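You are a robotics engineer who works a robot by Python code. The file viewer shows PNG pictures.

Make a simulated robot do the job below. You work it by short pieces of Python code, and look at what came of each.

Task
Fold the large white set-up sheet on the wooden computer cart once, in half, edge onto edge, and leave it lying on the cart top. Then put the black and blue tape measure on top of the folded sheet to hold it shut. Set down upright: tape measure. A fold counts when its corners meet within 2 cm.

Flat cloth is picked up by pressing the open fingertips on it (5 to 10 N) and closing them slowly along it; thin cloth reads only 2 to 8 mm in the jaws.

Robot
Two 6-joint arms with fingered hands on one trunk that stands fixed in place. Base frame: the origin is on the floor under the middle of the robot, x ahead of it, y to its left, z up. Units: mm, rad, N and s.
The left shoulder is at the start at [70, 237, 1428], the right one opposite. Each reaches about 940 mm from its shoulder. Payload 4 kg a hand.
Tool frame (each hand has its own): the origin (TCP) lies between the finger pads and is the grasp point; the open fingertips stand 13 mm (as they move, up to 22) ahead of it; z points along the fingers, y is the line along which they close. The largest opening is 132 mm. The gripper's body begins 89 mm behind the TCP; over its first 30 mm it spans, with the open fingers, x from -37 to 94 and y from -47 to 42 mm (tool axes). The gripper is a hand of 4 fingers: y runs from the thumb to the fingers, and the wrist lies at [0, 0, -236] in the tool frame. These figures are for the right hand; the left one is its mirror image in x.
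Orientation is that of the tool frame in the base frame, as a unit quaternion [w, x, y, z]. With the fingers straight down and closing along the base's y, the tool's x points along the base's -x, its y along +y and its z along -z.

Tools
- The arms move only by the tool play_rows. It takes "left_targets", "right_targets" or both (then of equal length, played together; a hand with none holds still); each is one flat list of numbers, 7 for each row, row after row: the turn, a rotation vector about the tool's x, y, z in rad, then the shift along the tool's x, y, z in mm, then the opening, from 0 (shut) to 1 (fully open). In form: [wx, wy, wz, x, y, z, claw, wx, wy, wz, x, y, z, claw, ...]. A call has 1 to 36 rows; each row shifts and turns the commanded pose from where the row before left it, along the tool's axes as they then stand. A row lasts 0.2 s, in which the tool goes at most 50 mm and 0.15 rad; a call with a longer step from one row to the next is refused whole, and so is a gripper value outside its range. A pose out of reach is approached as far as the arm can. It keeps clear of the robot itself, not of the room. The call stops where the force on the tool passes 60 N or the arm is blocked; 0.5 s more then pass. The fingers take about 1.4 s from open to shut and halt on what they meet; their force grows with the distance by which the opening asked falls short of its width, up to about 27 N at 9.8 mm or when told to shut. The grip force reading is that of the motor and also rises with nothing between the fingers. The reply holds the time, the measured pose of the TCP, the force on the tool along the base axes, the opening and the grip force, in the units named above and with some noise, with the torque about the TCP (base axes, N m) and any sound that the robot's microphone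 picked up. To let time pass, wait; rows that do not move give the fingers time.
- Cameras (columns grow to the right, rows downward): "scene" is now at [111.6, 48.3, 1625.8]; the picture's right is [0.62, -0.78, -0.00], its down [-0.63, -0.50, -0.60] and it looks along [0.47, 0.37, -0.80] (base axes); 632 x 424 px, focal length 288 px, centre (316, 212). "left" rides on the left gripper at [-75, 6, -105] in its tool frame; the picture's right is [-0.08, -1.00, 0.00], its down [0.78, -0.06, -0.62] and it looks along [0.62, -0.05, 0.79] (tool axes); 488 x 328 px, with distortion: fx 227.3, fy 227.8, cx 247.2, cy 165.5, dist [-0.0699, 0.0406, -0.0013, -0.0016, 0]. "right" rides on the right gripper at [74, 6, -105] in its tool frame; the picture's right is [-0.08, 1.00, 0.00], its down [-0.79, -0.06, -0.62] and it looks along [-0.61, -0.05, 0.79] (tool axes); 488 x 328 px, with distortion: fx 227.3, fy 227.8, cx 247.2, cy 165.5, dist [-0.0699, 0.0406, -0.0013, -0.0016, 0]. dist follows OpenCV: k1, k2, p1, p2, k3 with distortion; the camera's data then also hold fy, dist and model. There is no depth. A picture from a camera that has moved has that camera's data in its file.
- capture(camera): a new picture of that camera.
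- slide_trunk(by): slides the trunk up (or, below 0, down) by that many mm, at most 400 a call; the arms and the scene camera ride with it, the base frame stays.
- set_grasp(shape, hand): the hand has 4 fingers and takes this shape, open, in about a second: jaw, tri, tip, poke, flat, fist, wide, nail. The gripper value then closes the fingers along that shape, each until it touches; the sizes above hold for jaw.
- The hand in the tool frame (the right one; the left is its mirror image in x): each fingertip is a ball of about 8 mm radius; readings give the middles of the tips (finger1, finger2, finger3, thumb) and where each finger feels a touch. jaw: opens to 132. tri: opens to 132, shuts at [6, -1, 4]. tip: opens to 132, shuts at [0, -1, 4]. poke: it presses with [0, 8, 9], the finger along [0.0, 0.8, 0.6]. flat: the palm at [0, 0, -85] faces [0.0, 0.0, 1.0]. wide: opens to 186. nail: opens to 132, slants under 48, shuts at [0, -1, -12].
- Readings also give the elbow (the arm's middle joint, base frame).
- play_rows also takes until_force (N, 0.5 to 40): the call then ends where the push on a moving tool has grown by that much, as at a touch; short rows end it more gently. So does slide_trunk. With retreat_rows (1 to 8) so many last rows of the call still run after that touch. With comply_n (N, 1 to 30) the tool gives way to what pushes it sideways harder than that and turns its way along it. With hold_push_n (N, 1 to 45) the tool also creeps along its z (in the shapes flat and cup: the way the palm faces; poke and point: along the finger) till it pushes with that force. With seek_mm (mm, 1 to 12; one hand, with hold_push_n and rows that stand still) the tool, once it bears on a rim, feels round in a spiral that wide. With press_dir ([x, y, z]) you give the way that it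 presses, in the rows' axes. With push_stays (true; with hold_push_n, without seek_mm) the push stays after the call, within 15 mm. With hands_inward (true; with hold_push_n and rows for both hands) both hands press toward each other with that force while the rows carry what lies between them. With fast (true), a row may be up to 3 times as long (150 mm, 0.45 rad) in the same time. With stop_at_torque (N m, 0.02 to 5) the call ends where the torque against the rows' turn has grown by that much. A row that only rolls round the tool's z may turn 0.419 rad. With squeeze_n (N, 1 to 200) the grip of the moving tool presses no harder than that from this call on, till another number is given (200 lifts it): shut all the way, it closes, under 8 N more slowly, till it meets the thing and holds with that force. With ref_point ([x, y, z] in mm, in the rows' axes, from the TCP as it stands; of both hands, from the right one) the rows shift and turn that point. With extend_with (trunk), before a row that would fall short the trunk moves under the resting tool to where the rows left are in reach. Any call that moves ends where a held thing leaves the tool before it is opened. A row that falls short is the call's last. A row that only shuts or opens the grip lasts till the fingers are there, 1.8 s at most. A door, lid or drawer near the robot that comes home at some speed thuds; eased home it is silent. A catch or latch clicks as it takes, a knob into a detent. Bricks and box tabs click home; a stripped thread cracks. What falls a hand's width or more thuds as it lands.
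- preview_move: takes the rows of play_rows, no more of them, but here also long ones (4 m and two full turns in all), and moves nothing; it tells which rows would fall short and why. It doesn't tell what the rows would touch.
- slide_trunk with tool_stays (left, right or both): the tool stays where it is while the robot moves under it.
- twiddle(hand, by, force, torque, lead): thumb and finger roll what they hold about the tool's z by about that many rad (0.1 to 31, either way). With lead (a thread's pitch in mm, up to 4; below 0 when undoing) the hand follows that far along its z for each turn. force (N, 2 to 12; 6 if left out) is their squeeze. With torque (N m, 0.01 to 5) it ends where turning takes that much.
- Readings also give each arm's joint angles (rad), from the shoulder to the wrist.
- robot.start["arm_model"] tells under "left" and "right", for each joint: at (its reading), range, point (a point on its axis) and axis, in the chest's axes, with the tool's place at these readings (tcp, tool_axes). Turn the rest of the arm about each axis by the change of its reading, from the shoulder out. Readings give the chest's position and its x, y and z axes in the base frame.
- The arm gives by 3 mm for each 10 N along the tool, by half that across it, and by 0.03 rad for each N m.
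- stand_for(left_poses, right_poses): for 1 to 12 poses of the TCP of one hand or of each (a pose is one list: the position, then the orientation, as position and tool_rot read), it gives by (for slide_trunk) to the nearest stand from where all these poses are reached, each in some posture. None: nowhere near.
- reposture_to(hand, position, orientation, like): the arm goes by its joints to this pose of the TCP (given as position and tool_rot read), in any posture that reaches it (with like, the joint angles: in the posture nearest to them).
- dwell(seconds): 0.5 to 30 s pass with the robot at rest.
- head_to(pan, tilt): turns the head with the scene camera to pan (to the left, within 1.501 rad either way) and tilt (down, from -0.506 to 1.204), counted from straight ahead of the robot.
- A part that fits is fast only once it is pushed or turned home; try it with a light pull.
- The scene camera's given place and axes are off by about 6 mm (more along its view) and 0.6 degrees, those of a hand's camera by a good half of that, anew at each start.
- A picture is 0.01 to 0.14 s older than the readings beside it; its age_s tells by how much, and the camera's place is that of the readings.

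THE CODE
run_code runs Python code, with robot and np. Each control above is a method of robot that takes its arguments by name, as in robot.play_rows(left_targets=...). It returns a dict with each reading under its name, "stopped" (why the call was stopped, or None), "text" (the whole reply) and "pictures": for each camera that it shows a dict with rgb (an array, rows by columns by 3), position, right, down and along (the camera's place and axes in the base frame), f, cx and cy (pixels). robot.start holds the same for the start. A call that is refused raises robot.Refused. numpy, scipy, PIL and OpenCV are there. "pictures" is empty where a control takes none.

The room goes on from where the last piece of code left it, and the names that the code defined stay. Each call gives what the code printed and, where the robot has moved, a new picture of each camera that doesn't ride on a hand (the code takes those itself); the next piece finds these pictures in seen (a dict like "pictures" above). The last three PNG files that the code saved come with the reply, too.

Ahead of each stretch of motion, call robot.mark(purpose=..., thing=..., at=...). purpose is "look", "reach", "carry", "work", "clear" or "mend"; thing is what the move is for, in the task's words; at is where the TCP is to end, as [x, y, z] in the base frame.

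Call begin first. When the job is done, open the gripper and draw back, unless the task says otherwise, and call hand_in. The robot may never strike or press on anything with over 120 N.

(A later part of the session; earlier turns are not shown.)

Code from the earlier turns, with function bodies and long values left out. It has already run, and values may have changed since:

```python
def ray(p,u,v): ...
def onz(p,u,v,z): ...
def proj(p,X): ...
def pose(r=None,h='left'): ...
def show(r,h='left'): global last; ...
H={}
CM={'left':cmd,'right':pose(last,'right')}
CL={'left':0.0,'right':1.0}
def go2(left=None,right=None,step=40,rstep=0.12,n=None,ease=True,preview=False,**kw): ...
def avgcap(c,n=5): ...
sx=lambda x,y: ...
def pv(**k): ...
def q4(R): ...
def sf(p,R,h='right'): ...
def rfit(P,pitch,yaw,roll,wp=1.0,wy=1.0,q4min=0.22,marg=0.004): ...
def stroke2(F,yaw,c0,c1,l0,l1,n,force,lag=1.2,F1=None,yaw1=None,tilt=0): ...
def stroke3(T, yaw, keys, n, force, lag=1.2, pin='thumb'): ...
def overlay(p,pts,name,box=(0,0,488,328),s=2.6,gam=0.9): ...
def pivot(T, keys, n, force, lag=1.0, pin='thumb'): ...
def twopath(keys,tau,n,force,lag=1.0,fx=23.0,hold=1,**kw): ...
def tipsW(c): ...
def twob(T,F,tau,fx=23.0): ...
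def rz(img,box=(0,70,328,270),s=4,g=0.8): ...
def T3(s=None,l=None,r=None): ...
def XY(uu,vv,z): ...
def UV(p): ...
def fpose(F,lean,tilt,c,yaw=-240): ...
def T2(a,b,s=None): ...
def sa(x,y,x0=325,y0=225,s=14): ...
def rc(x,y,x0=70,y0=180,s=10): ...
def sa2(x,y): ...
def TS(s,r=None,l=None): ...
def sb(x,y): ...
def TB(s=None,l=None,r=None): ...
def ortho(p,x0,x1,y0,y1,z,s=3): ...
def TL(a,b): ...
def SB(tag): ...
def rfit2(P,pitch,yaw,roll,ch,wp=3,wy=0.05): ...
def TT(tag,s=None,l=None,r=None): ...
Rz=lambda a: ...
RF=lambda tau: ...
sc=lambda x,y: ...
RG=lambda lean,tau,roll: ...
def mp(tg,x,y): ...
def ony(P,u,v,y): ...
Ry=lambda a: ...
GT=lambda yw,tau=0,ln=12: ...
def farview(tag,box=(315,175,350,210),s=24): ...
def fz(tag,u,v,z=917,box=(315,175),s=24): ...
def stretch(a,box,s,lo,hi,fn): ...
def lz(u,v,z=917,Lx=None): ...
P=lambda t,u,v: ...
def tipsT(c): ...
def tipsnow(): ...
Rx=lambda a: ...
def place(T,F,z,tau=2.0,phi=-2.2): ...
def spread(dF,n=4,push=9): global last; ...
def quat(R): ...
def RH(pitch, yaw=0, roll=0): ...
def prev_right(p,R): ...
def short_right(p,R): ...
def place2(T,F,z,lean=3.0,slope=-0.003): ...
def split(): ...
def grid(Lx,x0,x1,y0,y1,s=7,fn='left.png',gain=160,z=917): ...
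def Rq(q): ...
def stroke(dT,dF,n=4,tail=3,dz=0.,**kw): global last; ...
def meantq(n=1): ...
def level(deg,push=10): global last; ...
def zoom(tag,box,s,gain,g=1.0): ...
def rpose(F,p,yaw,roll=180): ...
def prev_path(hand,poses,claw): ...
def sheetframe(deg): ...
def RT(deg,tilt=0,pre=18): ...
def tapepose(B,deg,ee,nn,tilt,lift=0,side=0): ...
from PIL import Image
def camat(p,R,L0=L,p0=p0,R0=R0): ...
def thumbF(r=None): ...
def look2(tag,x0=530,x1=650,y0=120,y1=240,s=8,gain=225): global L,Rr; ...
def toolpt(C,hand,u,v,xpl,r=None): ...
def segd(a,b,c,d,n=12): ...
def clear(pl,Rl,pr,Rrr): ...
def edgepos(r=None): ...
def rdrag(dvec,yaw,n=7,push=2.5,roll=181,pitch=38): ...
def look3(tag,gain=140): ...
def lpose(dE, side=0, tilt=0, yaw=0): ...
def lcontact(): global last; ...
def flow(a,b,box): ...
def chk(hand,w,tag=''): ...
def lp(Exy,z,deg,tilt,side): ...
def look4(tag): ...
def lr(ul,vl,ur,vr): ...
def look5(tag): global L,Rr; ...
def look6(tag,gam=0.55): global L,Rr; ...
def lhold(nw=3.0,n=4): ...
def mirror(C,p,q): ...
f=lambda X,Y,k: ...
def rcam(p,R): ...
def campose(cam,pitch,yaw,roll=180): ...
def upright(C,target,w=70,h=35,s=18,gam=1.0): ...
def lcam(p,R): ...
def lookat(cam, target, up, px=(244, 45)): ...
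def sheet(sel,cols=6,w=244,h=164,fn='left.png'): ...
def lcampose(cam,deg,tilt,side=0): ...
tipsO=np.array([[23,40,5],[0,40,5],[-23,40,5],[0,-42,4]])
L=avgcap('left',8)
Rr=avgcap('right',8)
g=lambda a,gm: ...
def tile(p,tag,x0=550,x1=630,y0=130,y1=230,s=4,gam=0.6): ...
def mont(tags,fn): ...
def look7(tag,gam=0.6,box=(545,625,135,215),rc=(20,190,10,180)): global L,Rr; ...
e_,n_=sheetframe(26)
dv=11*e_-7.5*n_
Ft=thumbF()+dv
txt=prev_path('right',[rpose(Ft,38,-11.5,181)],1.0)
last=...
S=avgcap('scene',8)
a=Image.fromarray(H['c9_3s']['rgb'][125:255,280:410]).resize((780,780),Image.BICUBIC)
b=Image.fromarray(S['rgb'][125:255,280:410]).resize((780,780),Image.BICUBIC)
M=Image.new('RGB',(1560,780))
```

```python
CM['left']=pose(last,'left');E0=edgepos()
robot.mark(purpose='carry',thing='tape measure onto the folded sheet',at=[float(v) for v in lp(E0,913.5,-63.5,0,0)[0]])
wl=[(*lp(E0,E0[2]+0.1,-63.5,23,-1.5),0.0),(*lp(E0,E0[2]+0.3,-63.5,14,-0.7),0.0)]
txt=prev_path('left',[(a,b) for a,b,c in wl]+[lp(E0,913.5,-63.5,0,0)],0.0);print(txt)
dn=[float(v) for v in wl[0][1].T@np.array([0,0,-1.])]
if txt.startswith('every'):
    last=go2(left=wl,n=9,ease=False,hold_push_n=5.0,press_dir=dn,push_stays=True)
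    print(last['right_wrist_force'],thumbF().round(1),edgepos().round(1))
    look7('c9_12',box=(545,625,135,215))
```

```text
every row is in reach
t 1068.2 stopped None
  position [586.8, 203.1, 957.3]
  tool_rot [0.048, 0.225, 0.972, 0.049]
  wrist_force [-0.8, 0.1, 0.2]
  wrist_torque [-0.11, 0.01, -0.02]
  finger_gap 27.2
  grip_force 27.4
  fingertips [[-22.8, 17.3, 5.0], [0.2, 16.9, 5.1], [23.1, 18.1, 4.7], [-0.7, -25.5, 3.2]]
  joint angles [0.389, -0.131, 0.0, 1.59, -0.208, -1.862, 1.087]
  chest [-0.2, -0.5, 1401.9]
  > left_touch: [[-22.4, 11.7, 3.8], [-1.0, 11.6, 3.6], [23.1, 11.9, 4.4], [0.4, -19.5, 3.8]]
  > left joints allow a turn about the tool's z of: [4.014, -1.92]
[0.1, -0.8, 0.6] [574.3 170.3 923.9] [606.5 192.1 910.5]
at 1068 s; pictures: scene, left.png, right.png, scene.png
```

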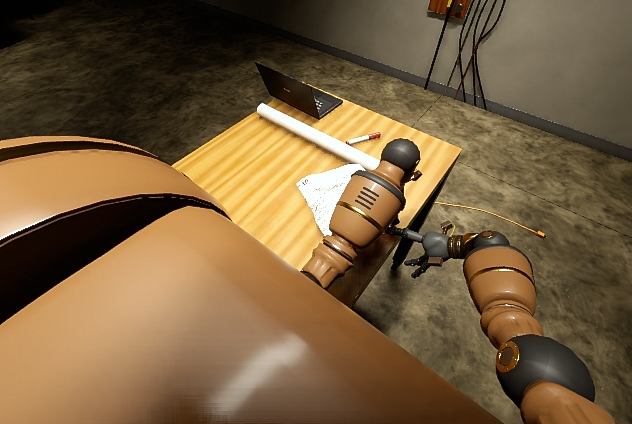

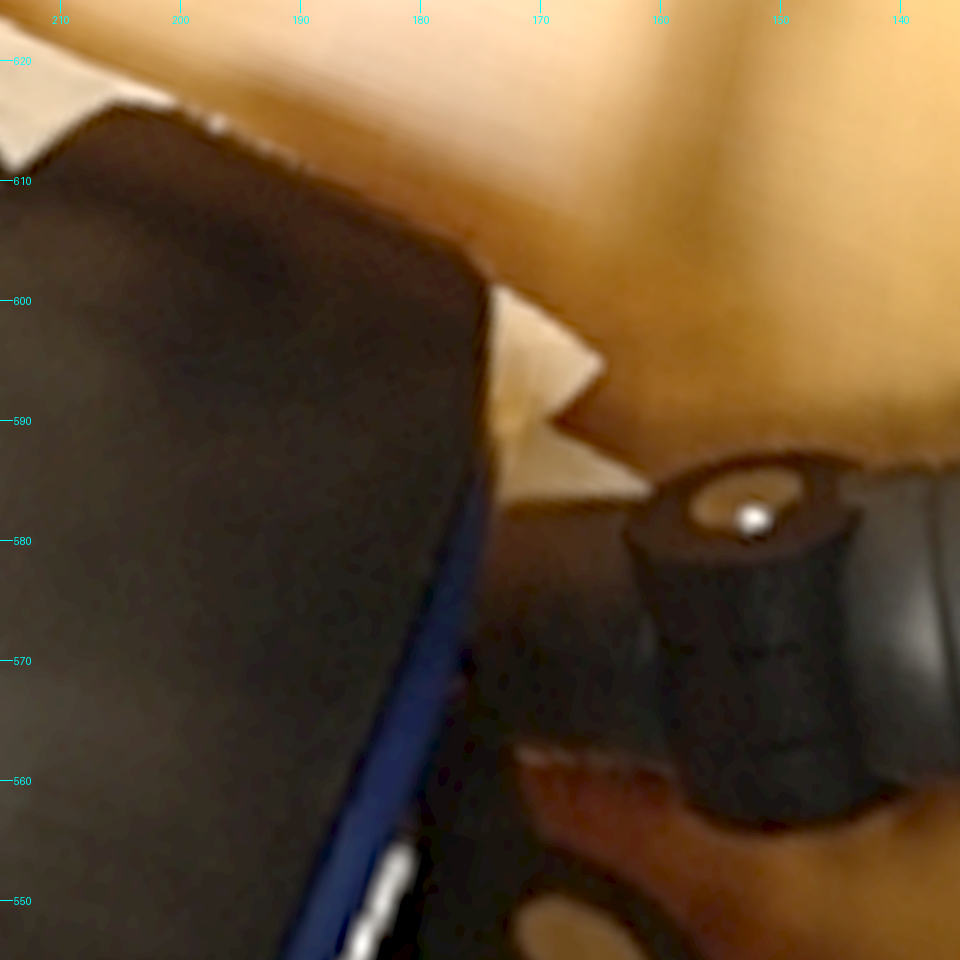

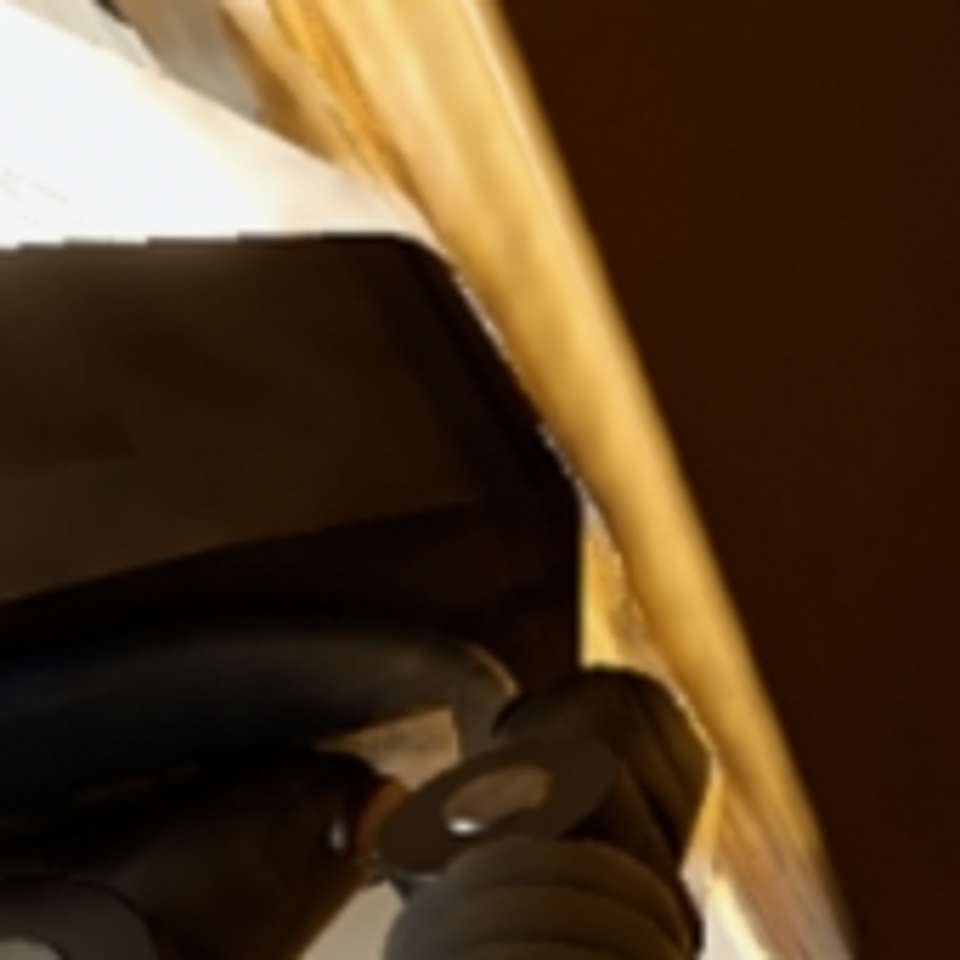

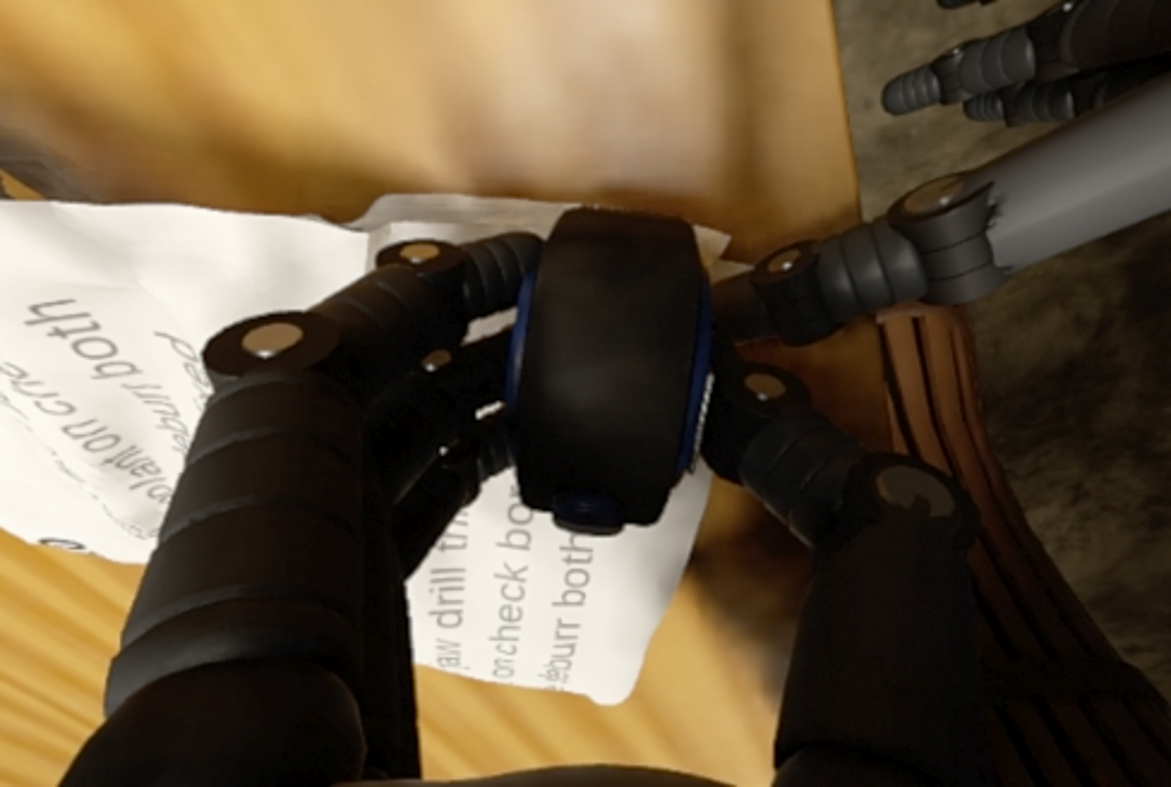

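```python
CM['left']=pose(last,'left');E1=edgepos()
Ex=np.array([606.0,192.6])
wl=[(*lp(Ex,E1[2]+0.0,-63.5,7,-0.3),0.0),(*lp(Ex,E1[2]+0.3,-63.5,0.5,0),0.0),(*lp(Ex,E1[2]+0.3,-63.5,0.0,0),0.0)]
dn=[float(v) for v in wl[0][1].T@np.array([0,0,-1.])]
last=go2(left=wl,n=10,ease=False,hold_push_n=5.0,press_dir=dn,push_stays=True)
print(last['right_wrist_force'],thumbF().round(1),edgepos().round(1))
look7('c9_13',box=(545,625,135,215))
```

```text
t 1070.9 stopped None
  position [576.7, 208.8, 953.2]
  tool_rot [0.162, 0.219, 0.962, 0.016]
  wrist_force [0.8, 1.2, 2.6]
  wrist_torque [0.04, 0.06, -0.02]
  finger_gap 27.2
  grip_force 26.9
  fingertips [[-22.8, 17.3, 5.0], [0.2, 16.9, 5.1], [23.1, 18.1, 4.7], [-0.7, -25.5, 3.2]]
  joint angles [0.225, -0.058, 0.0, 1.785, -0.019, -1.686, 1.122]
  chest [-0.5, -0.8, 1402.0]
  > left_touch: [[-23.4, 11.1, 3.7], [-0.3, 12.4, 4.2], [23.3, 11.8, 4.4], [0.1, -20.4, 3.5]]
  > right_touch: [-, -, -, [-0.7, -67.4, 10.9]]
  > left joints allow a turn about the tool's z of: [4.014, -1.745]
[-0.8, -0.4, 1.9] [575.  169.2 924.1] [605.4 192.6 913. ]
at 1071 s; pictures: scene, left.png, right.png, scene.png
```

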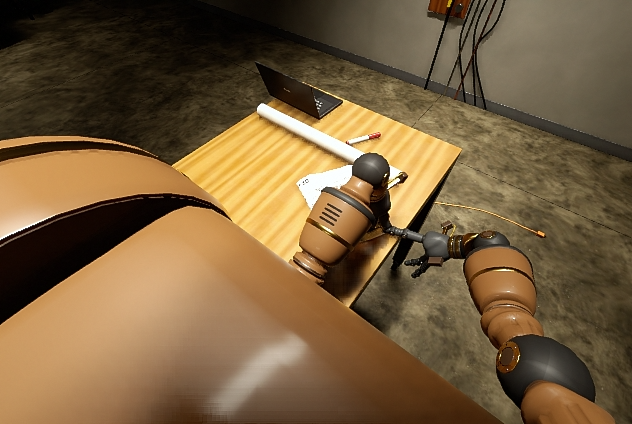

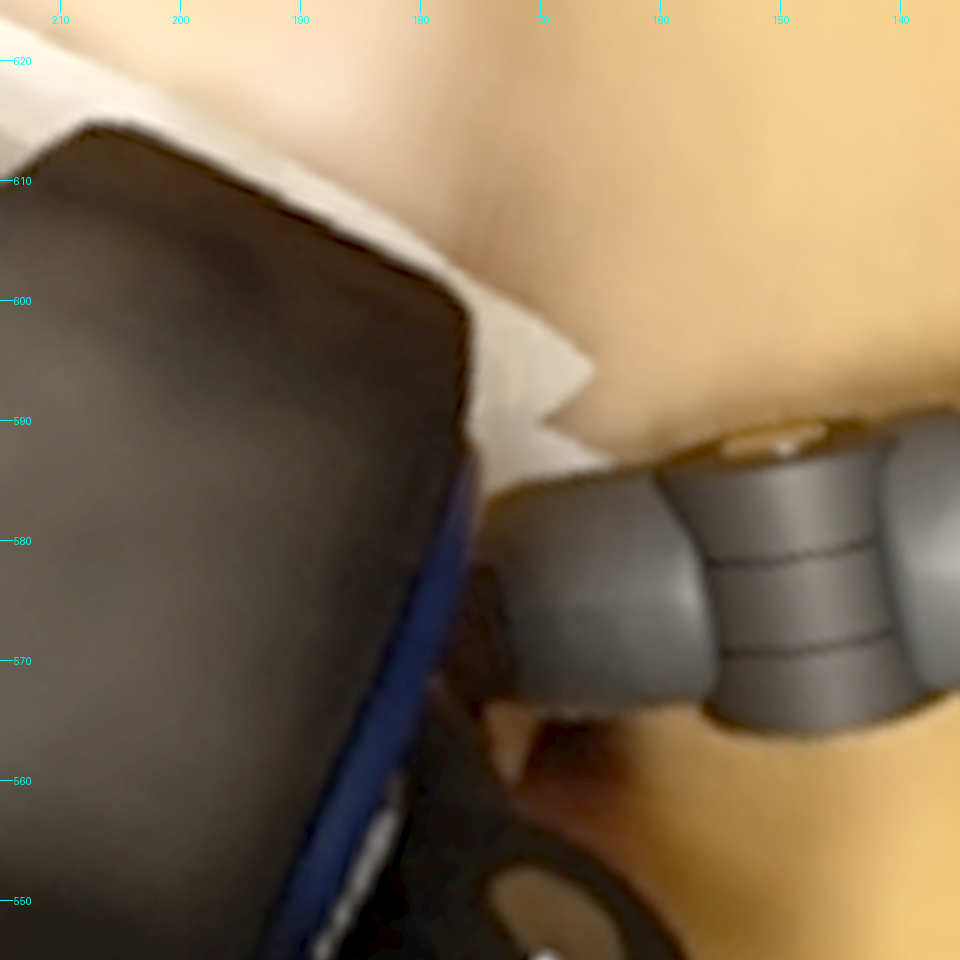

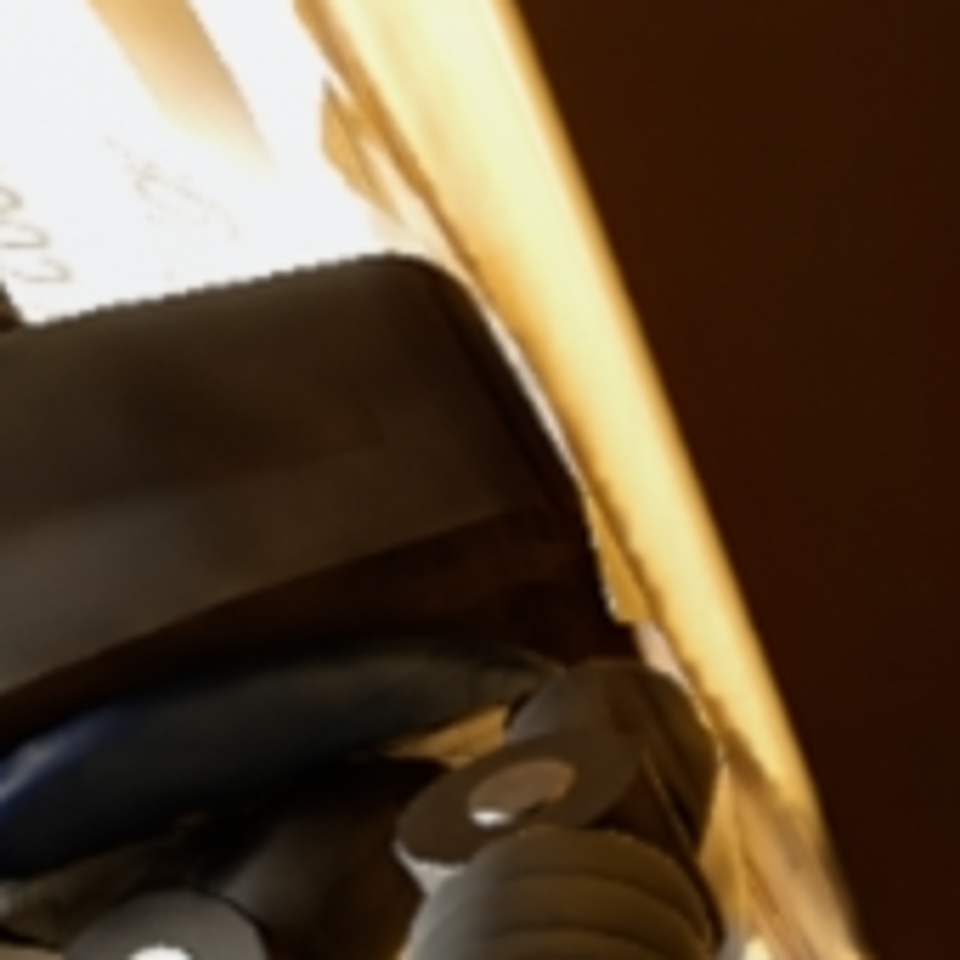

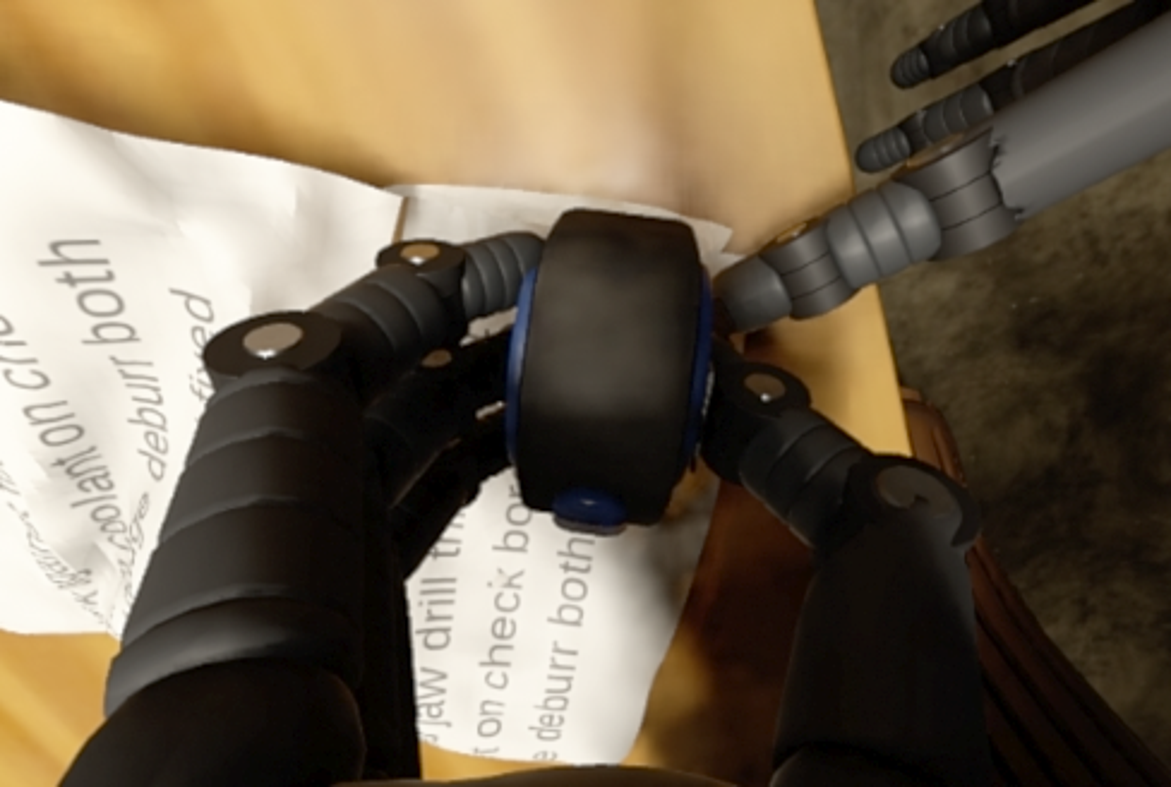

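```python
CM['right']=pose(last,'right');F0=thumbF()
wr=[(*rpose(F0+[0.3,-3,6],38,-11.5,181),1.0),(*rpose((585,138,950),38,-11,181),1.0),(*campose((715,10,975),35,5),1.0),(*campose((738,15,985),33,17),1.0)]
robot.mark(purpose='clear',thing='set-up sheet',at=[float(v) for v in wr[-1][0]])
PP=go2(right=wr,preview=True,n=10)
txt=prev_path('right',[(a,b) for a,b,c in PP['right']],1.0)
if txt.startswith('every'):
    last=go2(right=wr,n=10,squeeze_n=3)
    print(last['left_wrist_force'],edgepos().round(1))
    look7('c9_14',box=(545,625,135,215),rc=(60,260,90,290))
```

```text
10 rows every row is in reach
right fingertips at the last pose, as now bent (base frame): [[698.0, 55.0, 852.0], [685.0, 90.0, 867.0], [654.0, 68.0, 852.0], [708.0, 168.0, 992.0]]
t 1073.4 stopped None
  position [694.1, 125.1, 931.5]
  tool_rot [-0.47, 0.87, -0.13, 0.07]
  wrist_force [0.8, -0.3, 0.4]
  wrist_torque [0.0, 0.02, 0.0]
  finger_gap 131.8
  grip_force 0.1
  fingertips [[23.2, 103.5, -12.4], [0.4, 74.2, 5.5], [-23.0, 102.9, -11.8], [-0.1, -74.2, 3.9]]
  joint angles [0.707, -0.269, 0.0, 0.637, 0.806, -1.028, 1.681]
  chest [0.0, -0.3, 1401.9]
  > left_touch: [[-23.0, 12.2, 4.0], [0.3, 12.1, 3.9], [23.0, 11.8, 4.4], [-1.1, -19.5, 3.5]]
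  > right joints allow a turn about the tool's z of: [1.222, -4.538]
[1.0, 1.2, 2.1] [607.7 193.3 912.5]
at 1073 s; pictures: scene, left.png, right.png, scene.png
```

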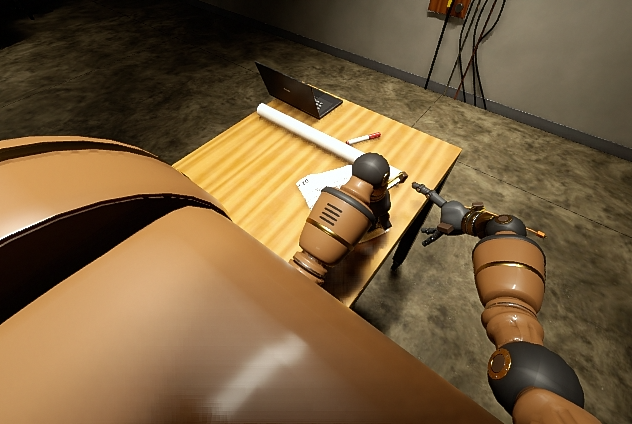

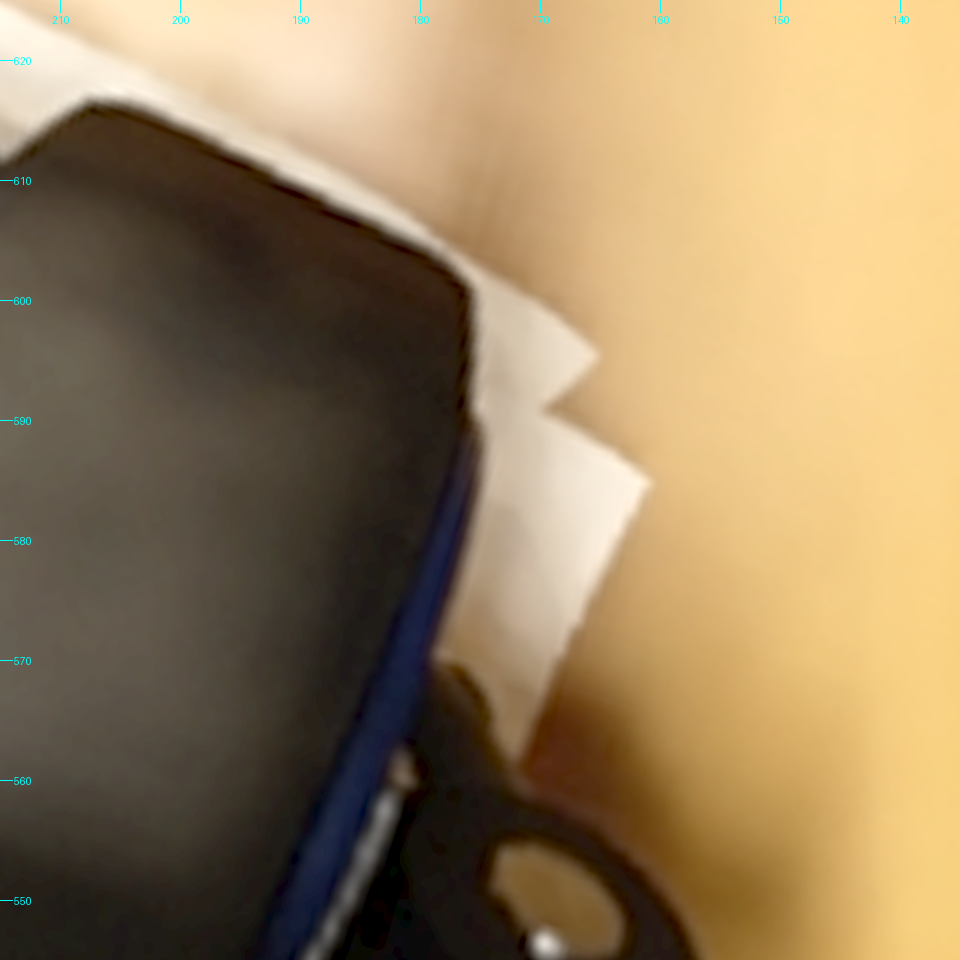

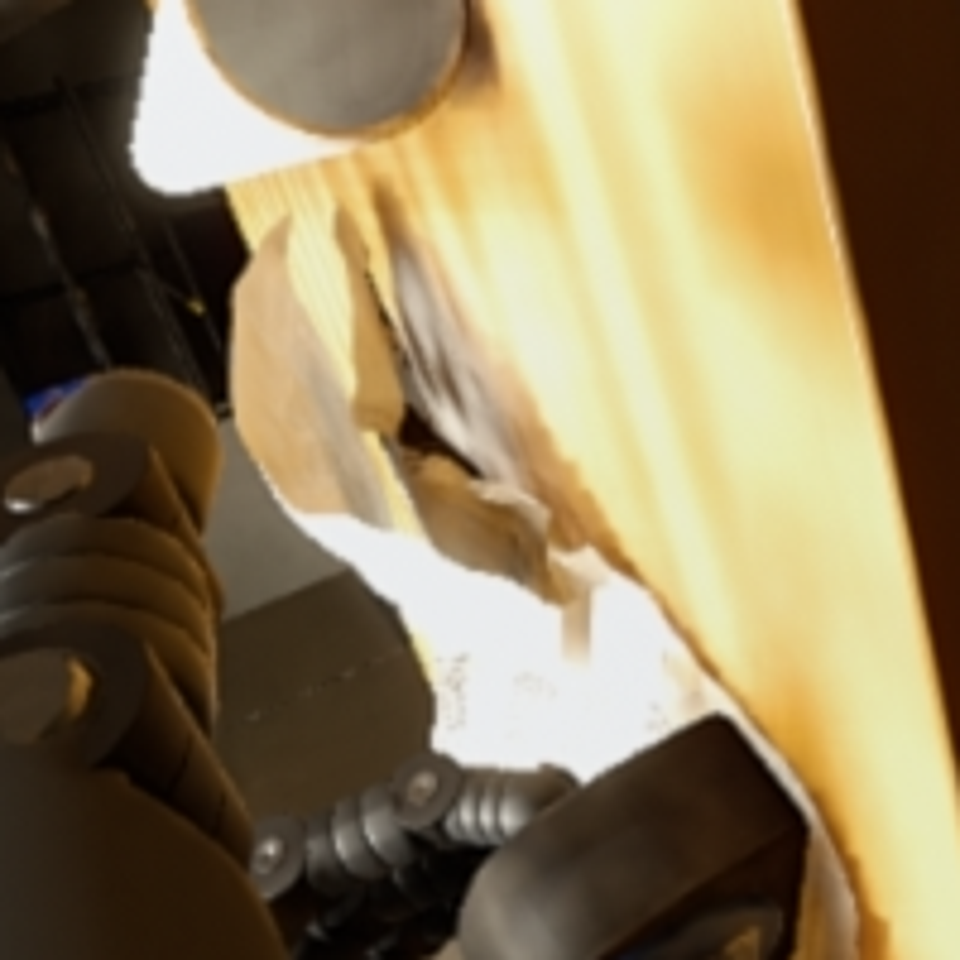

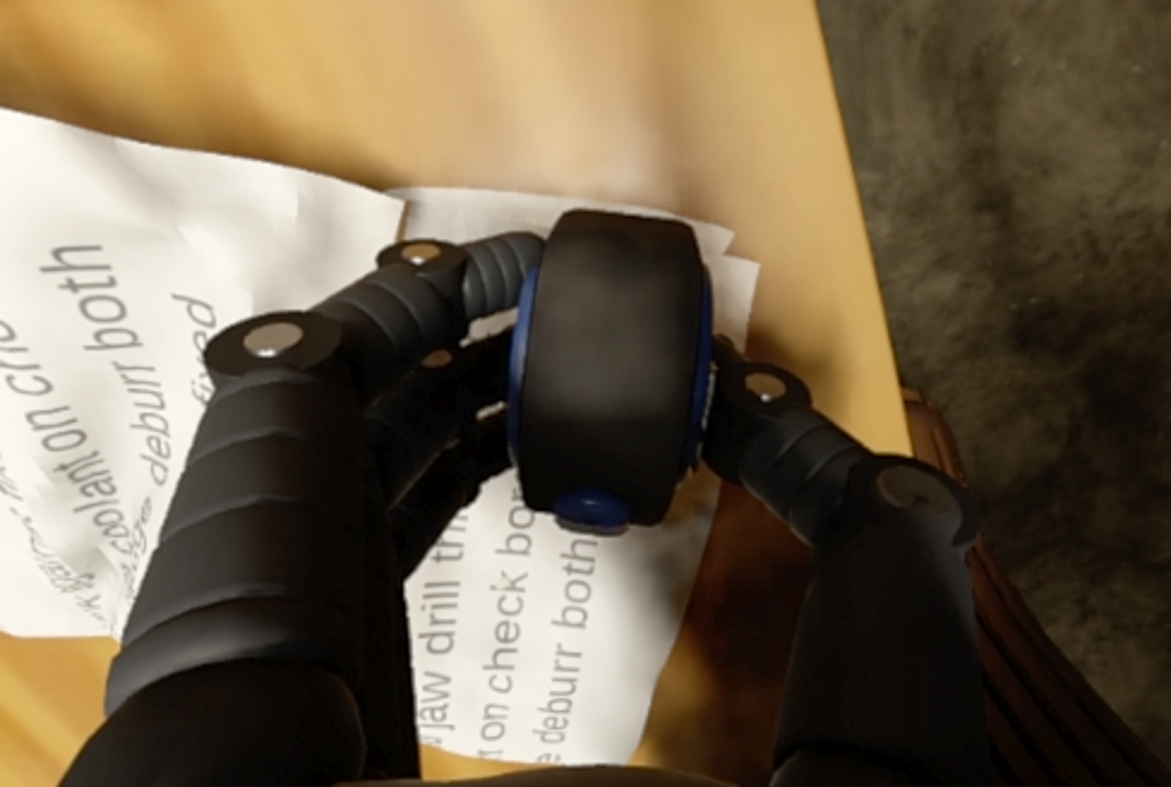

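```python
S=avgcap('scene',6);H['c9_14s']=S
Rr8=avgcap('right',10)
a=Image.fromarray(H['c9_3r']['rgb'][90:170,125:205]).resize((800,800),Image.BICUBIC)
b=Image.fromarray(Rr8['rgb'][90:170,125:205]).resize((800,800),Image.BICUBIC)
M=Image.new('RGB',(1600,800));M.paste(a,(0,0));M.paste(b,(800,0));M.save('right.png')
def ony(p,u,v,y):
    o,d=ray(p,u,v);return o+d*(y-o[1])/d[1]
for nm,uv in (('B',(90+290/4.8-.5,60+213/4.8-.5)),('A',(90+338/4.8-.5,60+205/4.8-.5))):
    print(nm,[ony(Rr8,*uv,y).round(1) for y in (385,400)])
print(H['c9_3r']['position'],Rr8['position'])
Image.fromarray(S['rgb'][140:260,280:420]).resize((140*7,120*7),Image.BICUBIC).save('scene.png')
```

```text
B [array([726.1, 385. , 938.2]), array([725.5, 400. , 936.3])]
A [array([724.4, 385. , 923.7]), array([723.7, 400. , 921.3])]
[736.7  16.2 980.8] [740.   17.  983.2]
at 1073 s; pictures: right.png, scene.png
```

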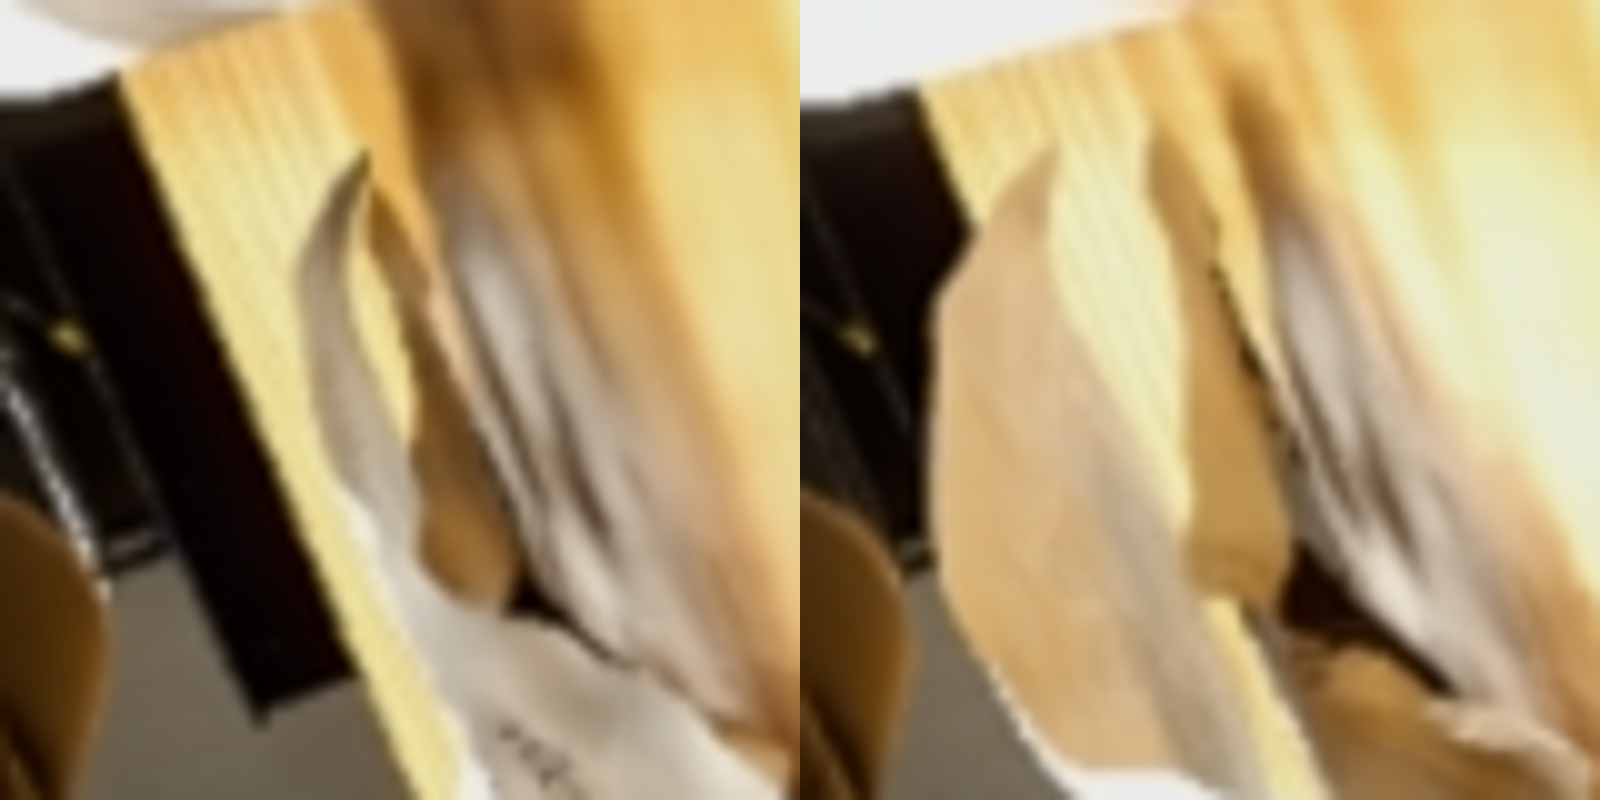

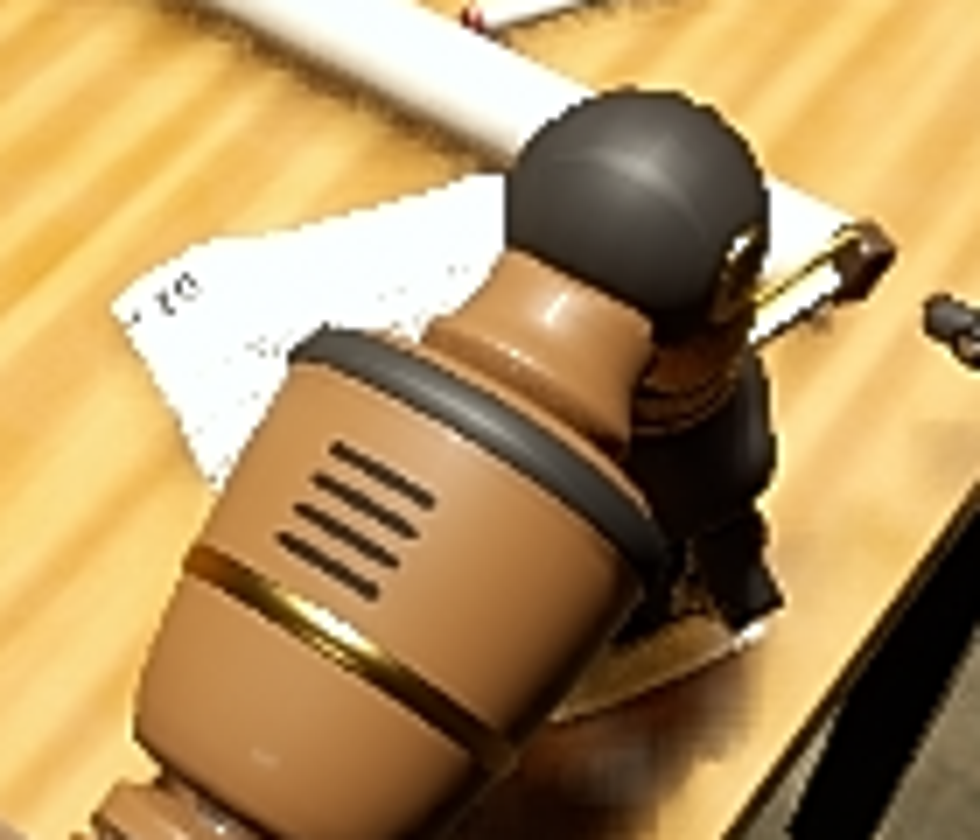

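```python
def camof(w):
    p,R=w;return dict(L,position=p+R@np.array([-75,6,-105.]),right=R@np.array([-0.08,-1,0]),down=R@np.array([0.78,-0.06,-0.62]),along=R@np.array([0.62,-0.05,0.79]))
qL=np.array([0.87,0.16,0,0.87,-0.18,-1.6,0.6])
for cam,deg,tilt in [((775,385,1115),-60,10),((775,385,1110),-60,18),((770,400,1115),-70,10),((770,370,1115),-45,10),((770,420,1115),-90,10),((760,440,1115),-110,10),((760,360,1110),-30,15)]:
    w=lcampose(cam,deg,tilt);chk('left',w,str((cam,deg,tilt)))
    print('   min tip z',(w[0]+tipsO@w[1].T)[:,2].min().round(0),' px',proj(camof(w),[[728,390,938],[726,398,921]]).round(0).tolist())
```

```text
((775, 385, 1115), -60, 10) [ 726.  419. 1001.] err 0.0 [ 0.87  0.3   0.    0.85  0.21 -1.57  0.86] m 0.617
   min tip z 992.0  px [[288.0, 103.0], [278.0, 104.0]]
((775, 385, 1110), -60, 18) [ 713.  427. 1005.] err 0.0 [ 0.93  0.27  0.    0.76  0.08 -1.64  0.84] m 0.612
   min tip z 997.0  px [[294.0, 70.0], [283.0, 71.0]]
((770, 400, 1115), -70, 10) [ 716.  425. 1001.] err 0.0 [ 0.83  0.3   0.    0.92  0.19 -1.6   1.04] m 0.612
   min tip z 992.0  px [[295.0, 94.0], [284.0, 94.0]]
((770, 370, 1115), -45, 10) [ 731.  416. 1001.] err 0.0 [ 0.9   0.3   0.    0.79  0.25 -1.55  0.58] m 0.632
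   min tip z 992.0  px [[283.0, 103.0], [276.0, 106.0]]
((770, 420, 1115), -90, 10) [ 710.  425. 1001.] err 0.0 [ 0.82  0.28  0.    0.94  0.12 -1.62  1.4 ] m 0.590
   min tip z 992.0  px [[302.0, 103.0], [289.0, 99.0]]
((760, 440, 1115), -110, 10) [ 702.  424. 1001.] err 0.0 [ 0.82  0.27  0.    0.94  0.05 -1.66  1.75] m 0.573
   min tip z 992.0  px [[308.0, 111.0], [296.0, 103.0]]
((760, 360, 1110), -30, 15) [ 730.  423. 1001.] err 0.0 [ 0.96  0.29  0.    0.69  0.18 -1.56  0.3 ] m 0.639
   min tip z 993.0  px [[283.0, 81.0], [278.0, 85.0]]
at 1073 s; pictures: none, as the robot has not moved
```

```python
p1,R1=pose(last,'left');CM['left']=(p1,R1)
robot.mark(purpose='clear',thing='tape measure',at=[float(p1[0]),float(p1[1]),float(p1[2]+62)])
up=R1.T@np.array([0,0,1.])
rows=[0,0,0,*(up*0.6),0.0]+[0,0,0,*(up*0.4),0.0]+[0,0,0,0,0,0,0.0]
last=robot.play_rows(left_targets=[float(v) for v in rows]);show(last,'left')
CM['left']=(p1+[0,0,1.0],R1)
if last['left_wrist_force'][2]<2.2:
    last=robot.play_rows(left_targets=[0,0,0,0,0,0,0.42]);show(last,'left');CL['left']=0.42
look7('c9_15',box=(545,625,135,215),rc=(60,260,90,290))
```

```text
t 1074.0 stopped None
  position [578.6, 209.2, 952.8]
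  tool_rot [0.162, 0.219, 0.962, 0.016]
  wrist_force [0.3, 0.9, 2.1]
  wrist_torque [0.0, -0.03, 0.03]
  finger_gap 27.3
  grip_force 27.0
  fingertips [[-22.8, 17.3, 5.0], [0.2, 16.9, 5.1], [22.5, 17.3, 5.4], [0.3, -27.2, 3.0]]
  joint angles [0.225, -0.059, 0.0, 1.785, -0.021, -1.688, 1.122]
  chest [0.0, -0.2, 1401.9]
  > left_touch: [[-23.2, 12.6, 4.5], [0.3, 12.6, 3.8], [23.1, 11.5, 3.8], [0.2, -20.5, 3.7]]
  > left joints allow a turn about the tool's z of: [4.014, -1.745]
t 1076.0 stopped None
  position [578.6, 209.1, 953.7]
  tool_rot [0.16, 0.218, 0.963, 0.018]
  wrist_force [0.0, -0.5, 0.5]
  wrist_torque [0.01, 0.04, -0.02]
  finger_gap 55.3
  grip_force 0.1
  fingertips [[-24.4, 34.8, 5.2], [0.2, 34.4, 5.3], [23.3, 34.4, 6.5], [-0.6, -38.4, 3.6]]
  joint angles [0.227, -0.058, 0.0, 1.785, -0.021, -1.689, 1.122]
  chest [0.1, -0.2, 1401.9]
  > left joints allow a turn about the tool's z of: [4.014, -1.745]
at 1076 s; pictures: scene, left.png, right.png, scene.png
```

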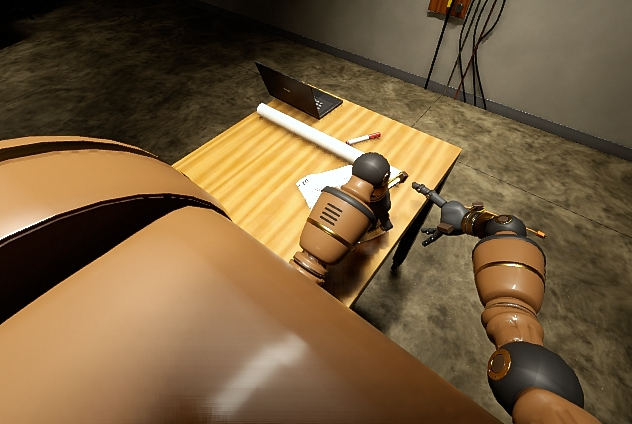

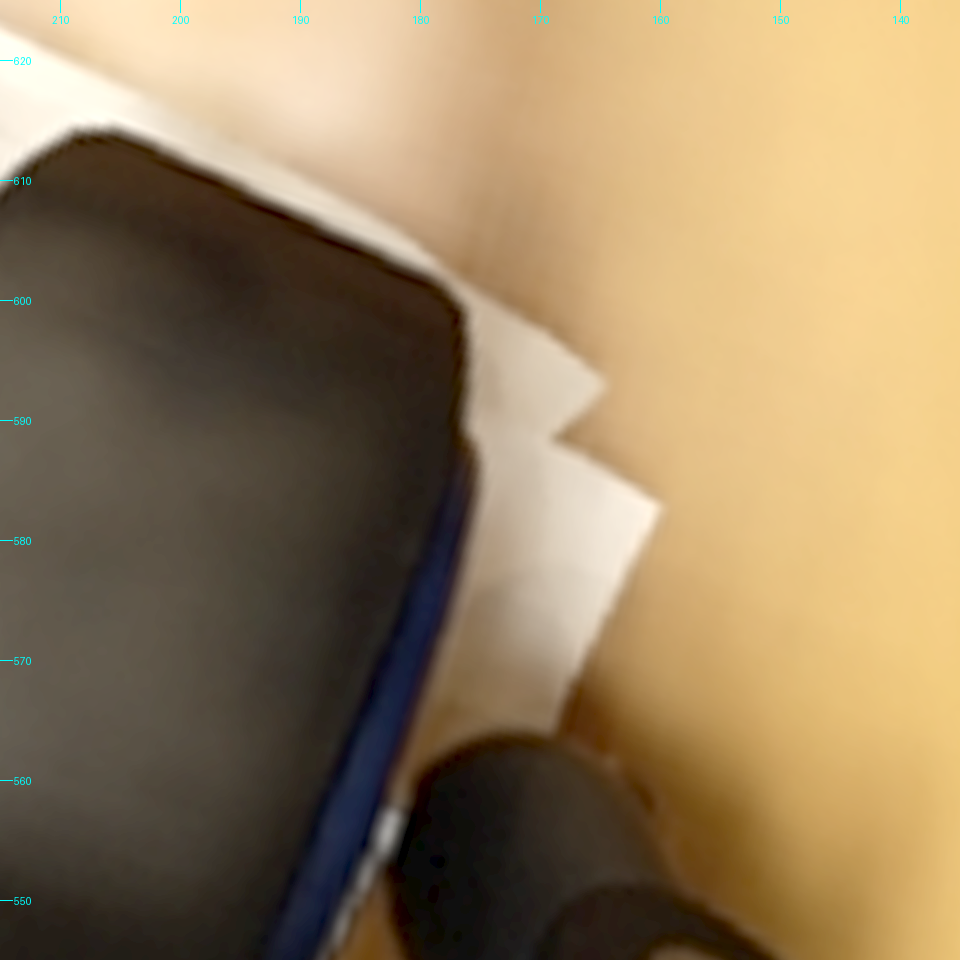

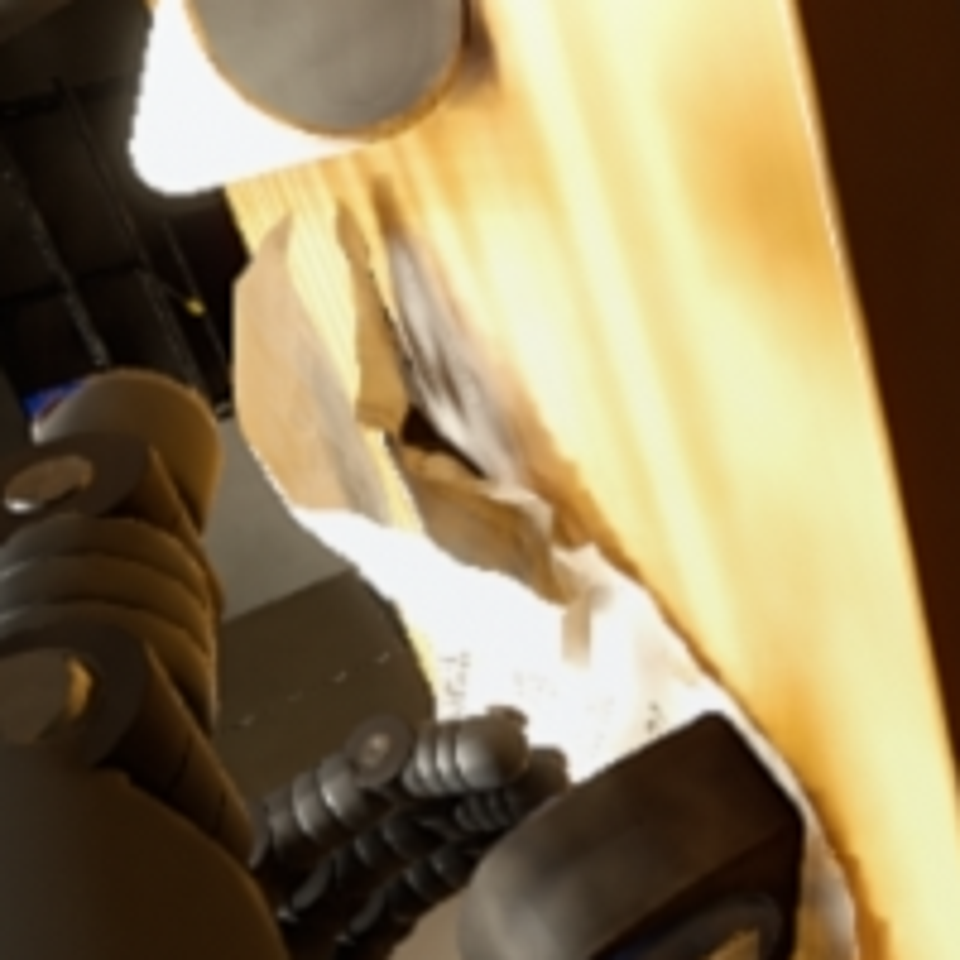

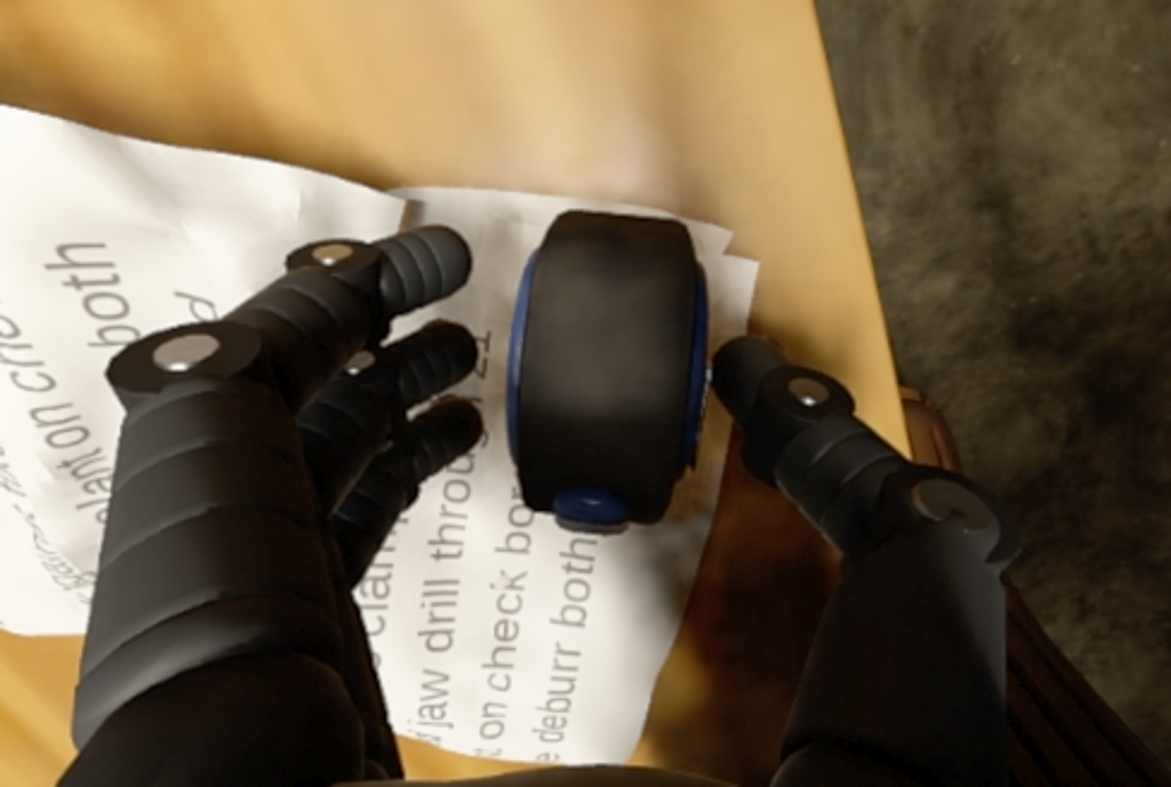

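```python
pc,Rc=CM['left'];PG2=pose(last,'left')
w=lcampose((775,385,1120),-60,10)
way=[(pc+[-0.8,-1.5,30],Rc,0.42),(pc+[0,0,62],RT(-63.5,2),0.42),(np.array([635,290,1028.]),RT(-62,6),0.42),(w[0],w[1],0.42)]
PP=go2(left=way,preview=True)
txt=prev_path('left',[(a,b) for a,b,c in PP['left']],0.42)
if txt.startswith('every'):
    robot.mark(purpose='look',thing='header corners of the set-up sheet',at=[float(v) for v in w[0]])
    last=go2(left=way)
    L=avgcap('left',8);Rr=avgcap('right',8);S=avgcap('scene',6);H['c9_16l']=L;H['c9_16r']=Rr;H['c9_16s']=S
    Image.fromarray(L['rgb']).resize((int(488*2.6),int(328*2.6)),Image.BICUBIC).save('left.png')
    Image.fromarray(Rr['rgb'][90:170,125:205]).resize((800,800),Image.BICUBIC).save('right.png')
    Image.fromarray(g(L['rgb'][50:150,235:335].astype(float),0.6)).resize((1000,1000),Image.BICUBIC).save('scene.png')
```

```text
11 rows every row is in reach
left fingertips at the last pose, as now bent (base frame): [[762.0, 439.0, 1005.0], [742.0, 450.0, 1002.0], [722.0, 461.0, 999.0], [706.0, 386.0, 996.0]]
t 1078.7 stopped None
  position [725.2, 418.5, 1002.1]
  tool_rot [0.08, 0.254, 0.963, 0.029]
  wrist_force [0.7, 0.4, -0.1]
  wrist_torque [0.0, -0.01, 0.05]
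  finger_gap 55.2
  grip_force 0.1
  fingertips [[-22.7, 36.5, 5.3], [0.2, 34.4, 5.3], [23.3, 34.4, 6.5], [-0.4, -36.9, 4.3]]
  joint angles [0.866, 0.3, 0.0, 0.866, 0.213, -1.581, 0.862]
  chest [0.1, -0.2, 1401.9]
  > left joints allow a turn about the tool's z of: [3.84, -2.094]
at 1079 s; pictures: scene, left.png, right.png, scene.png
```

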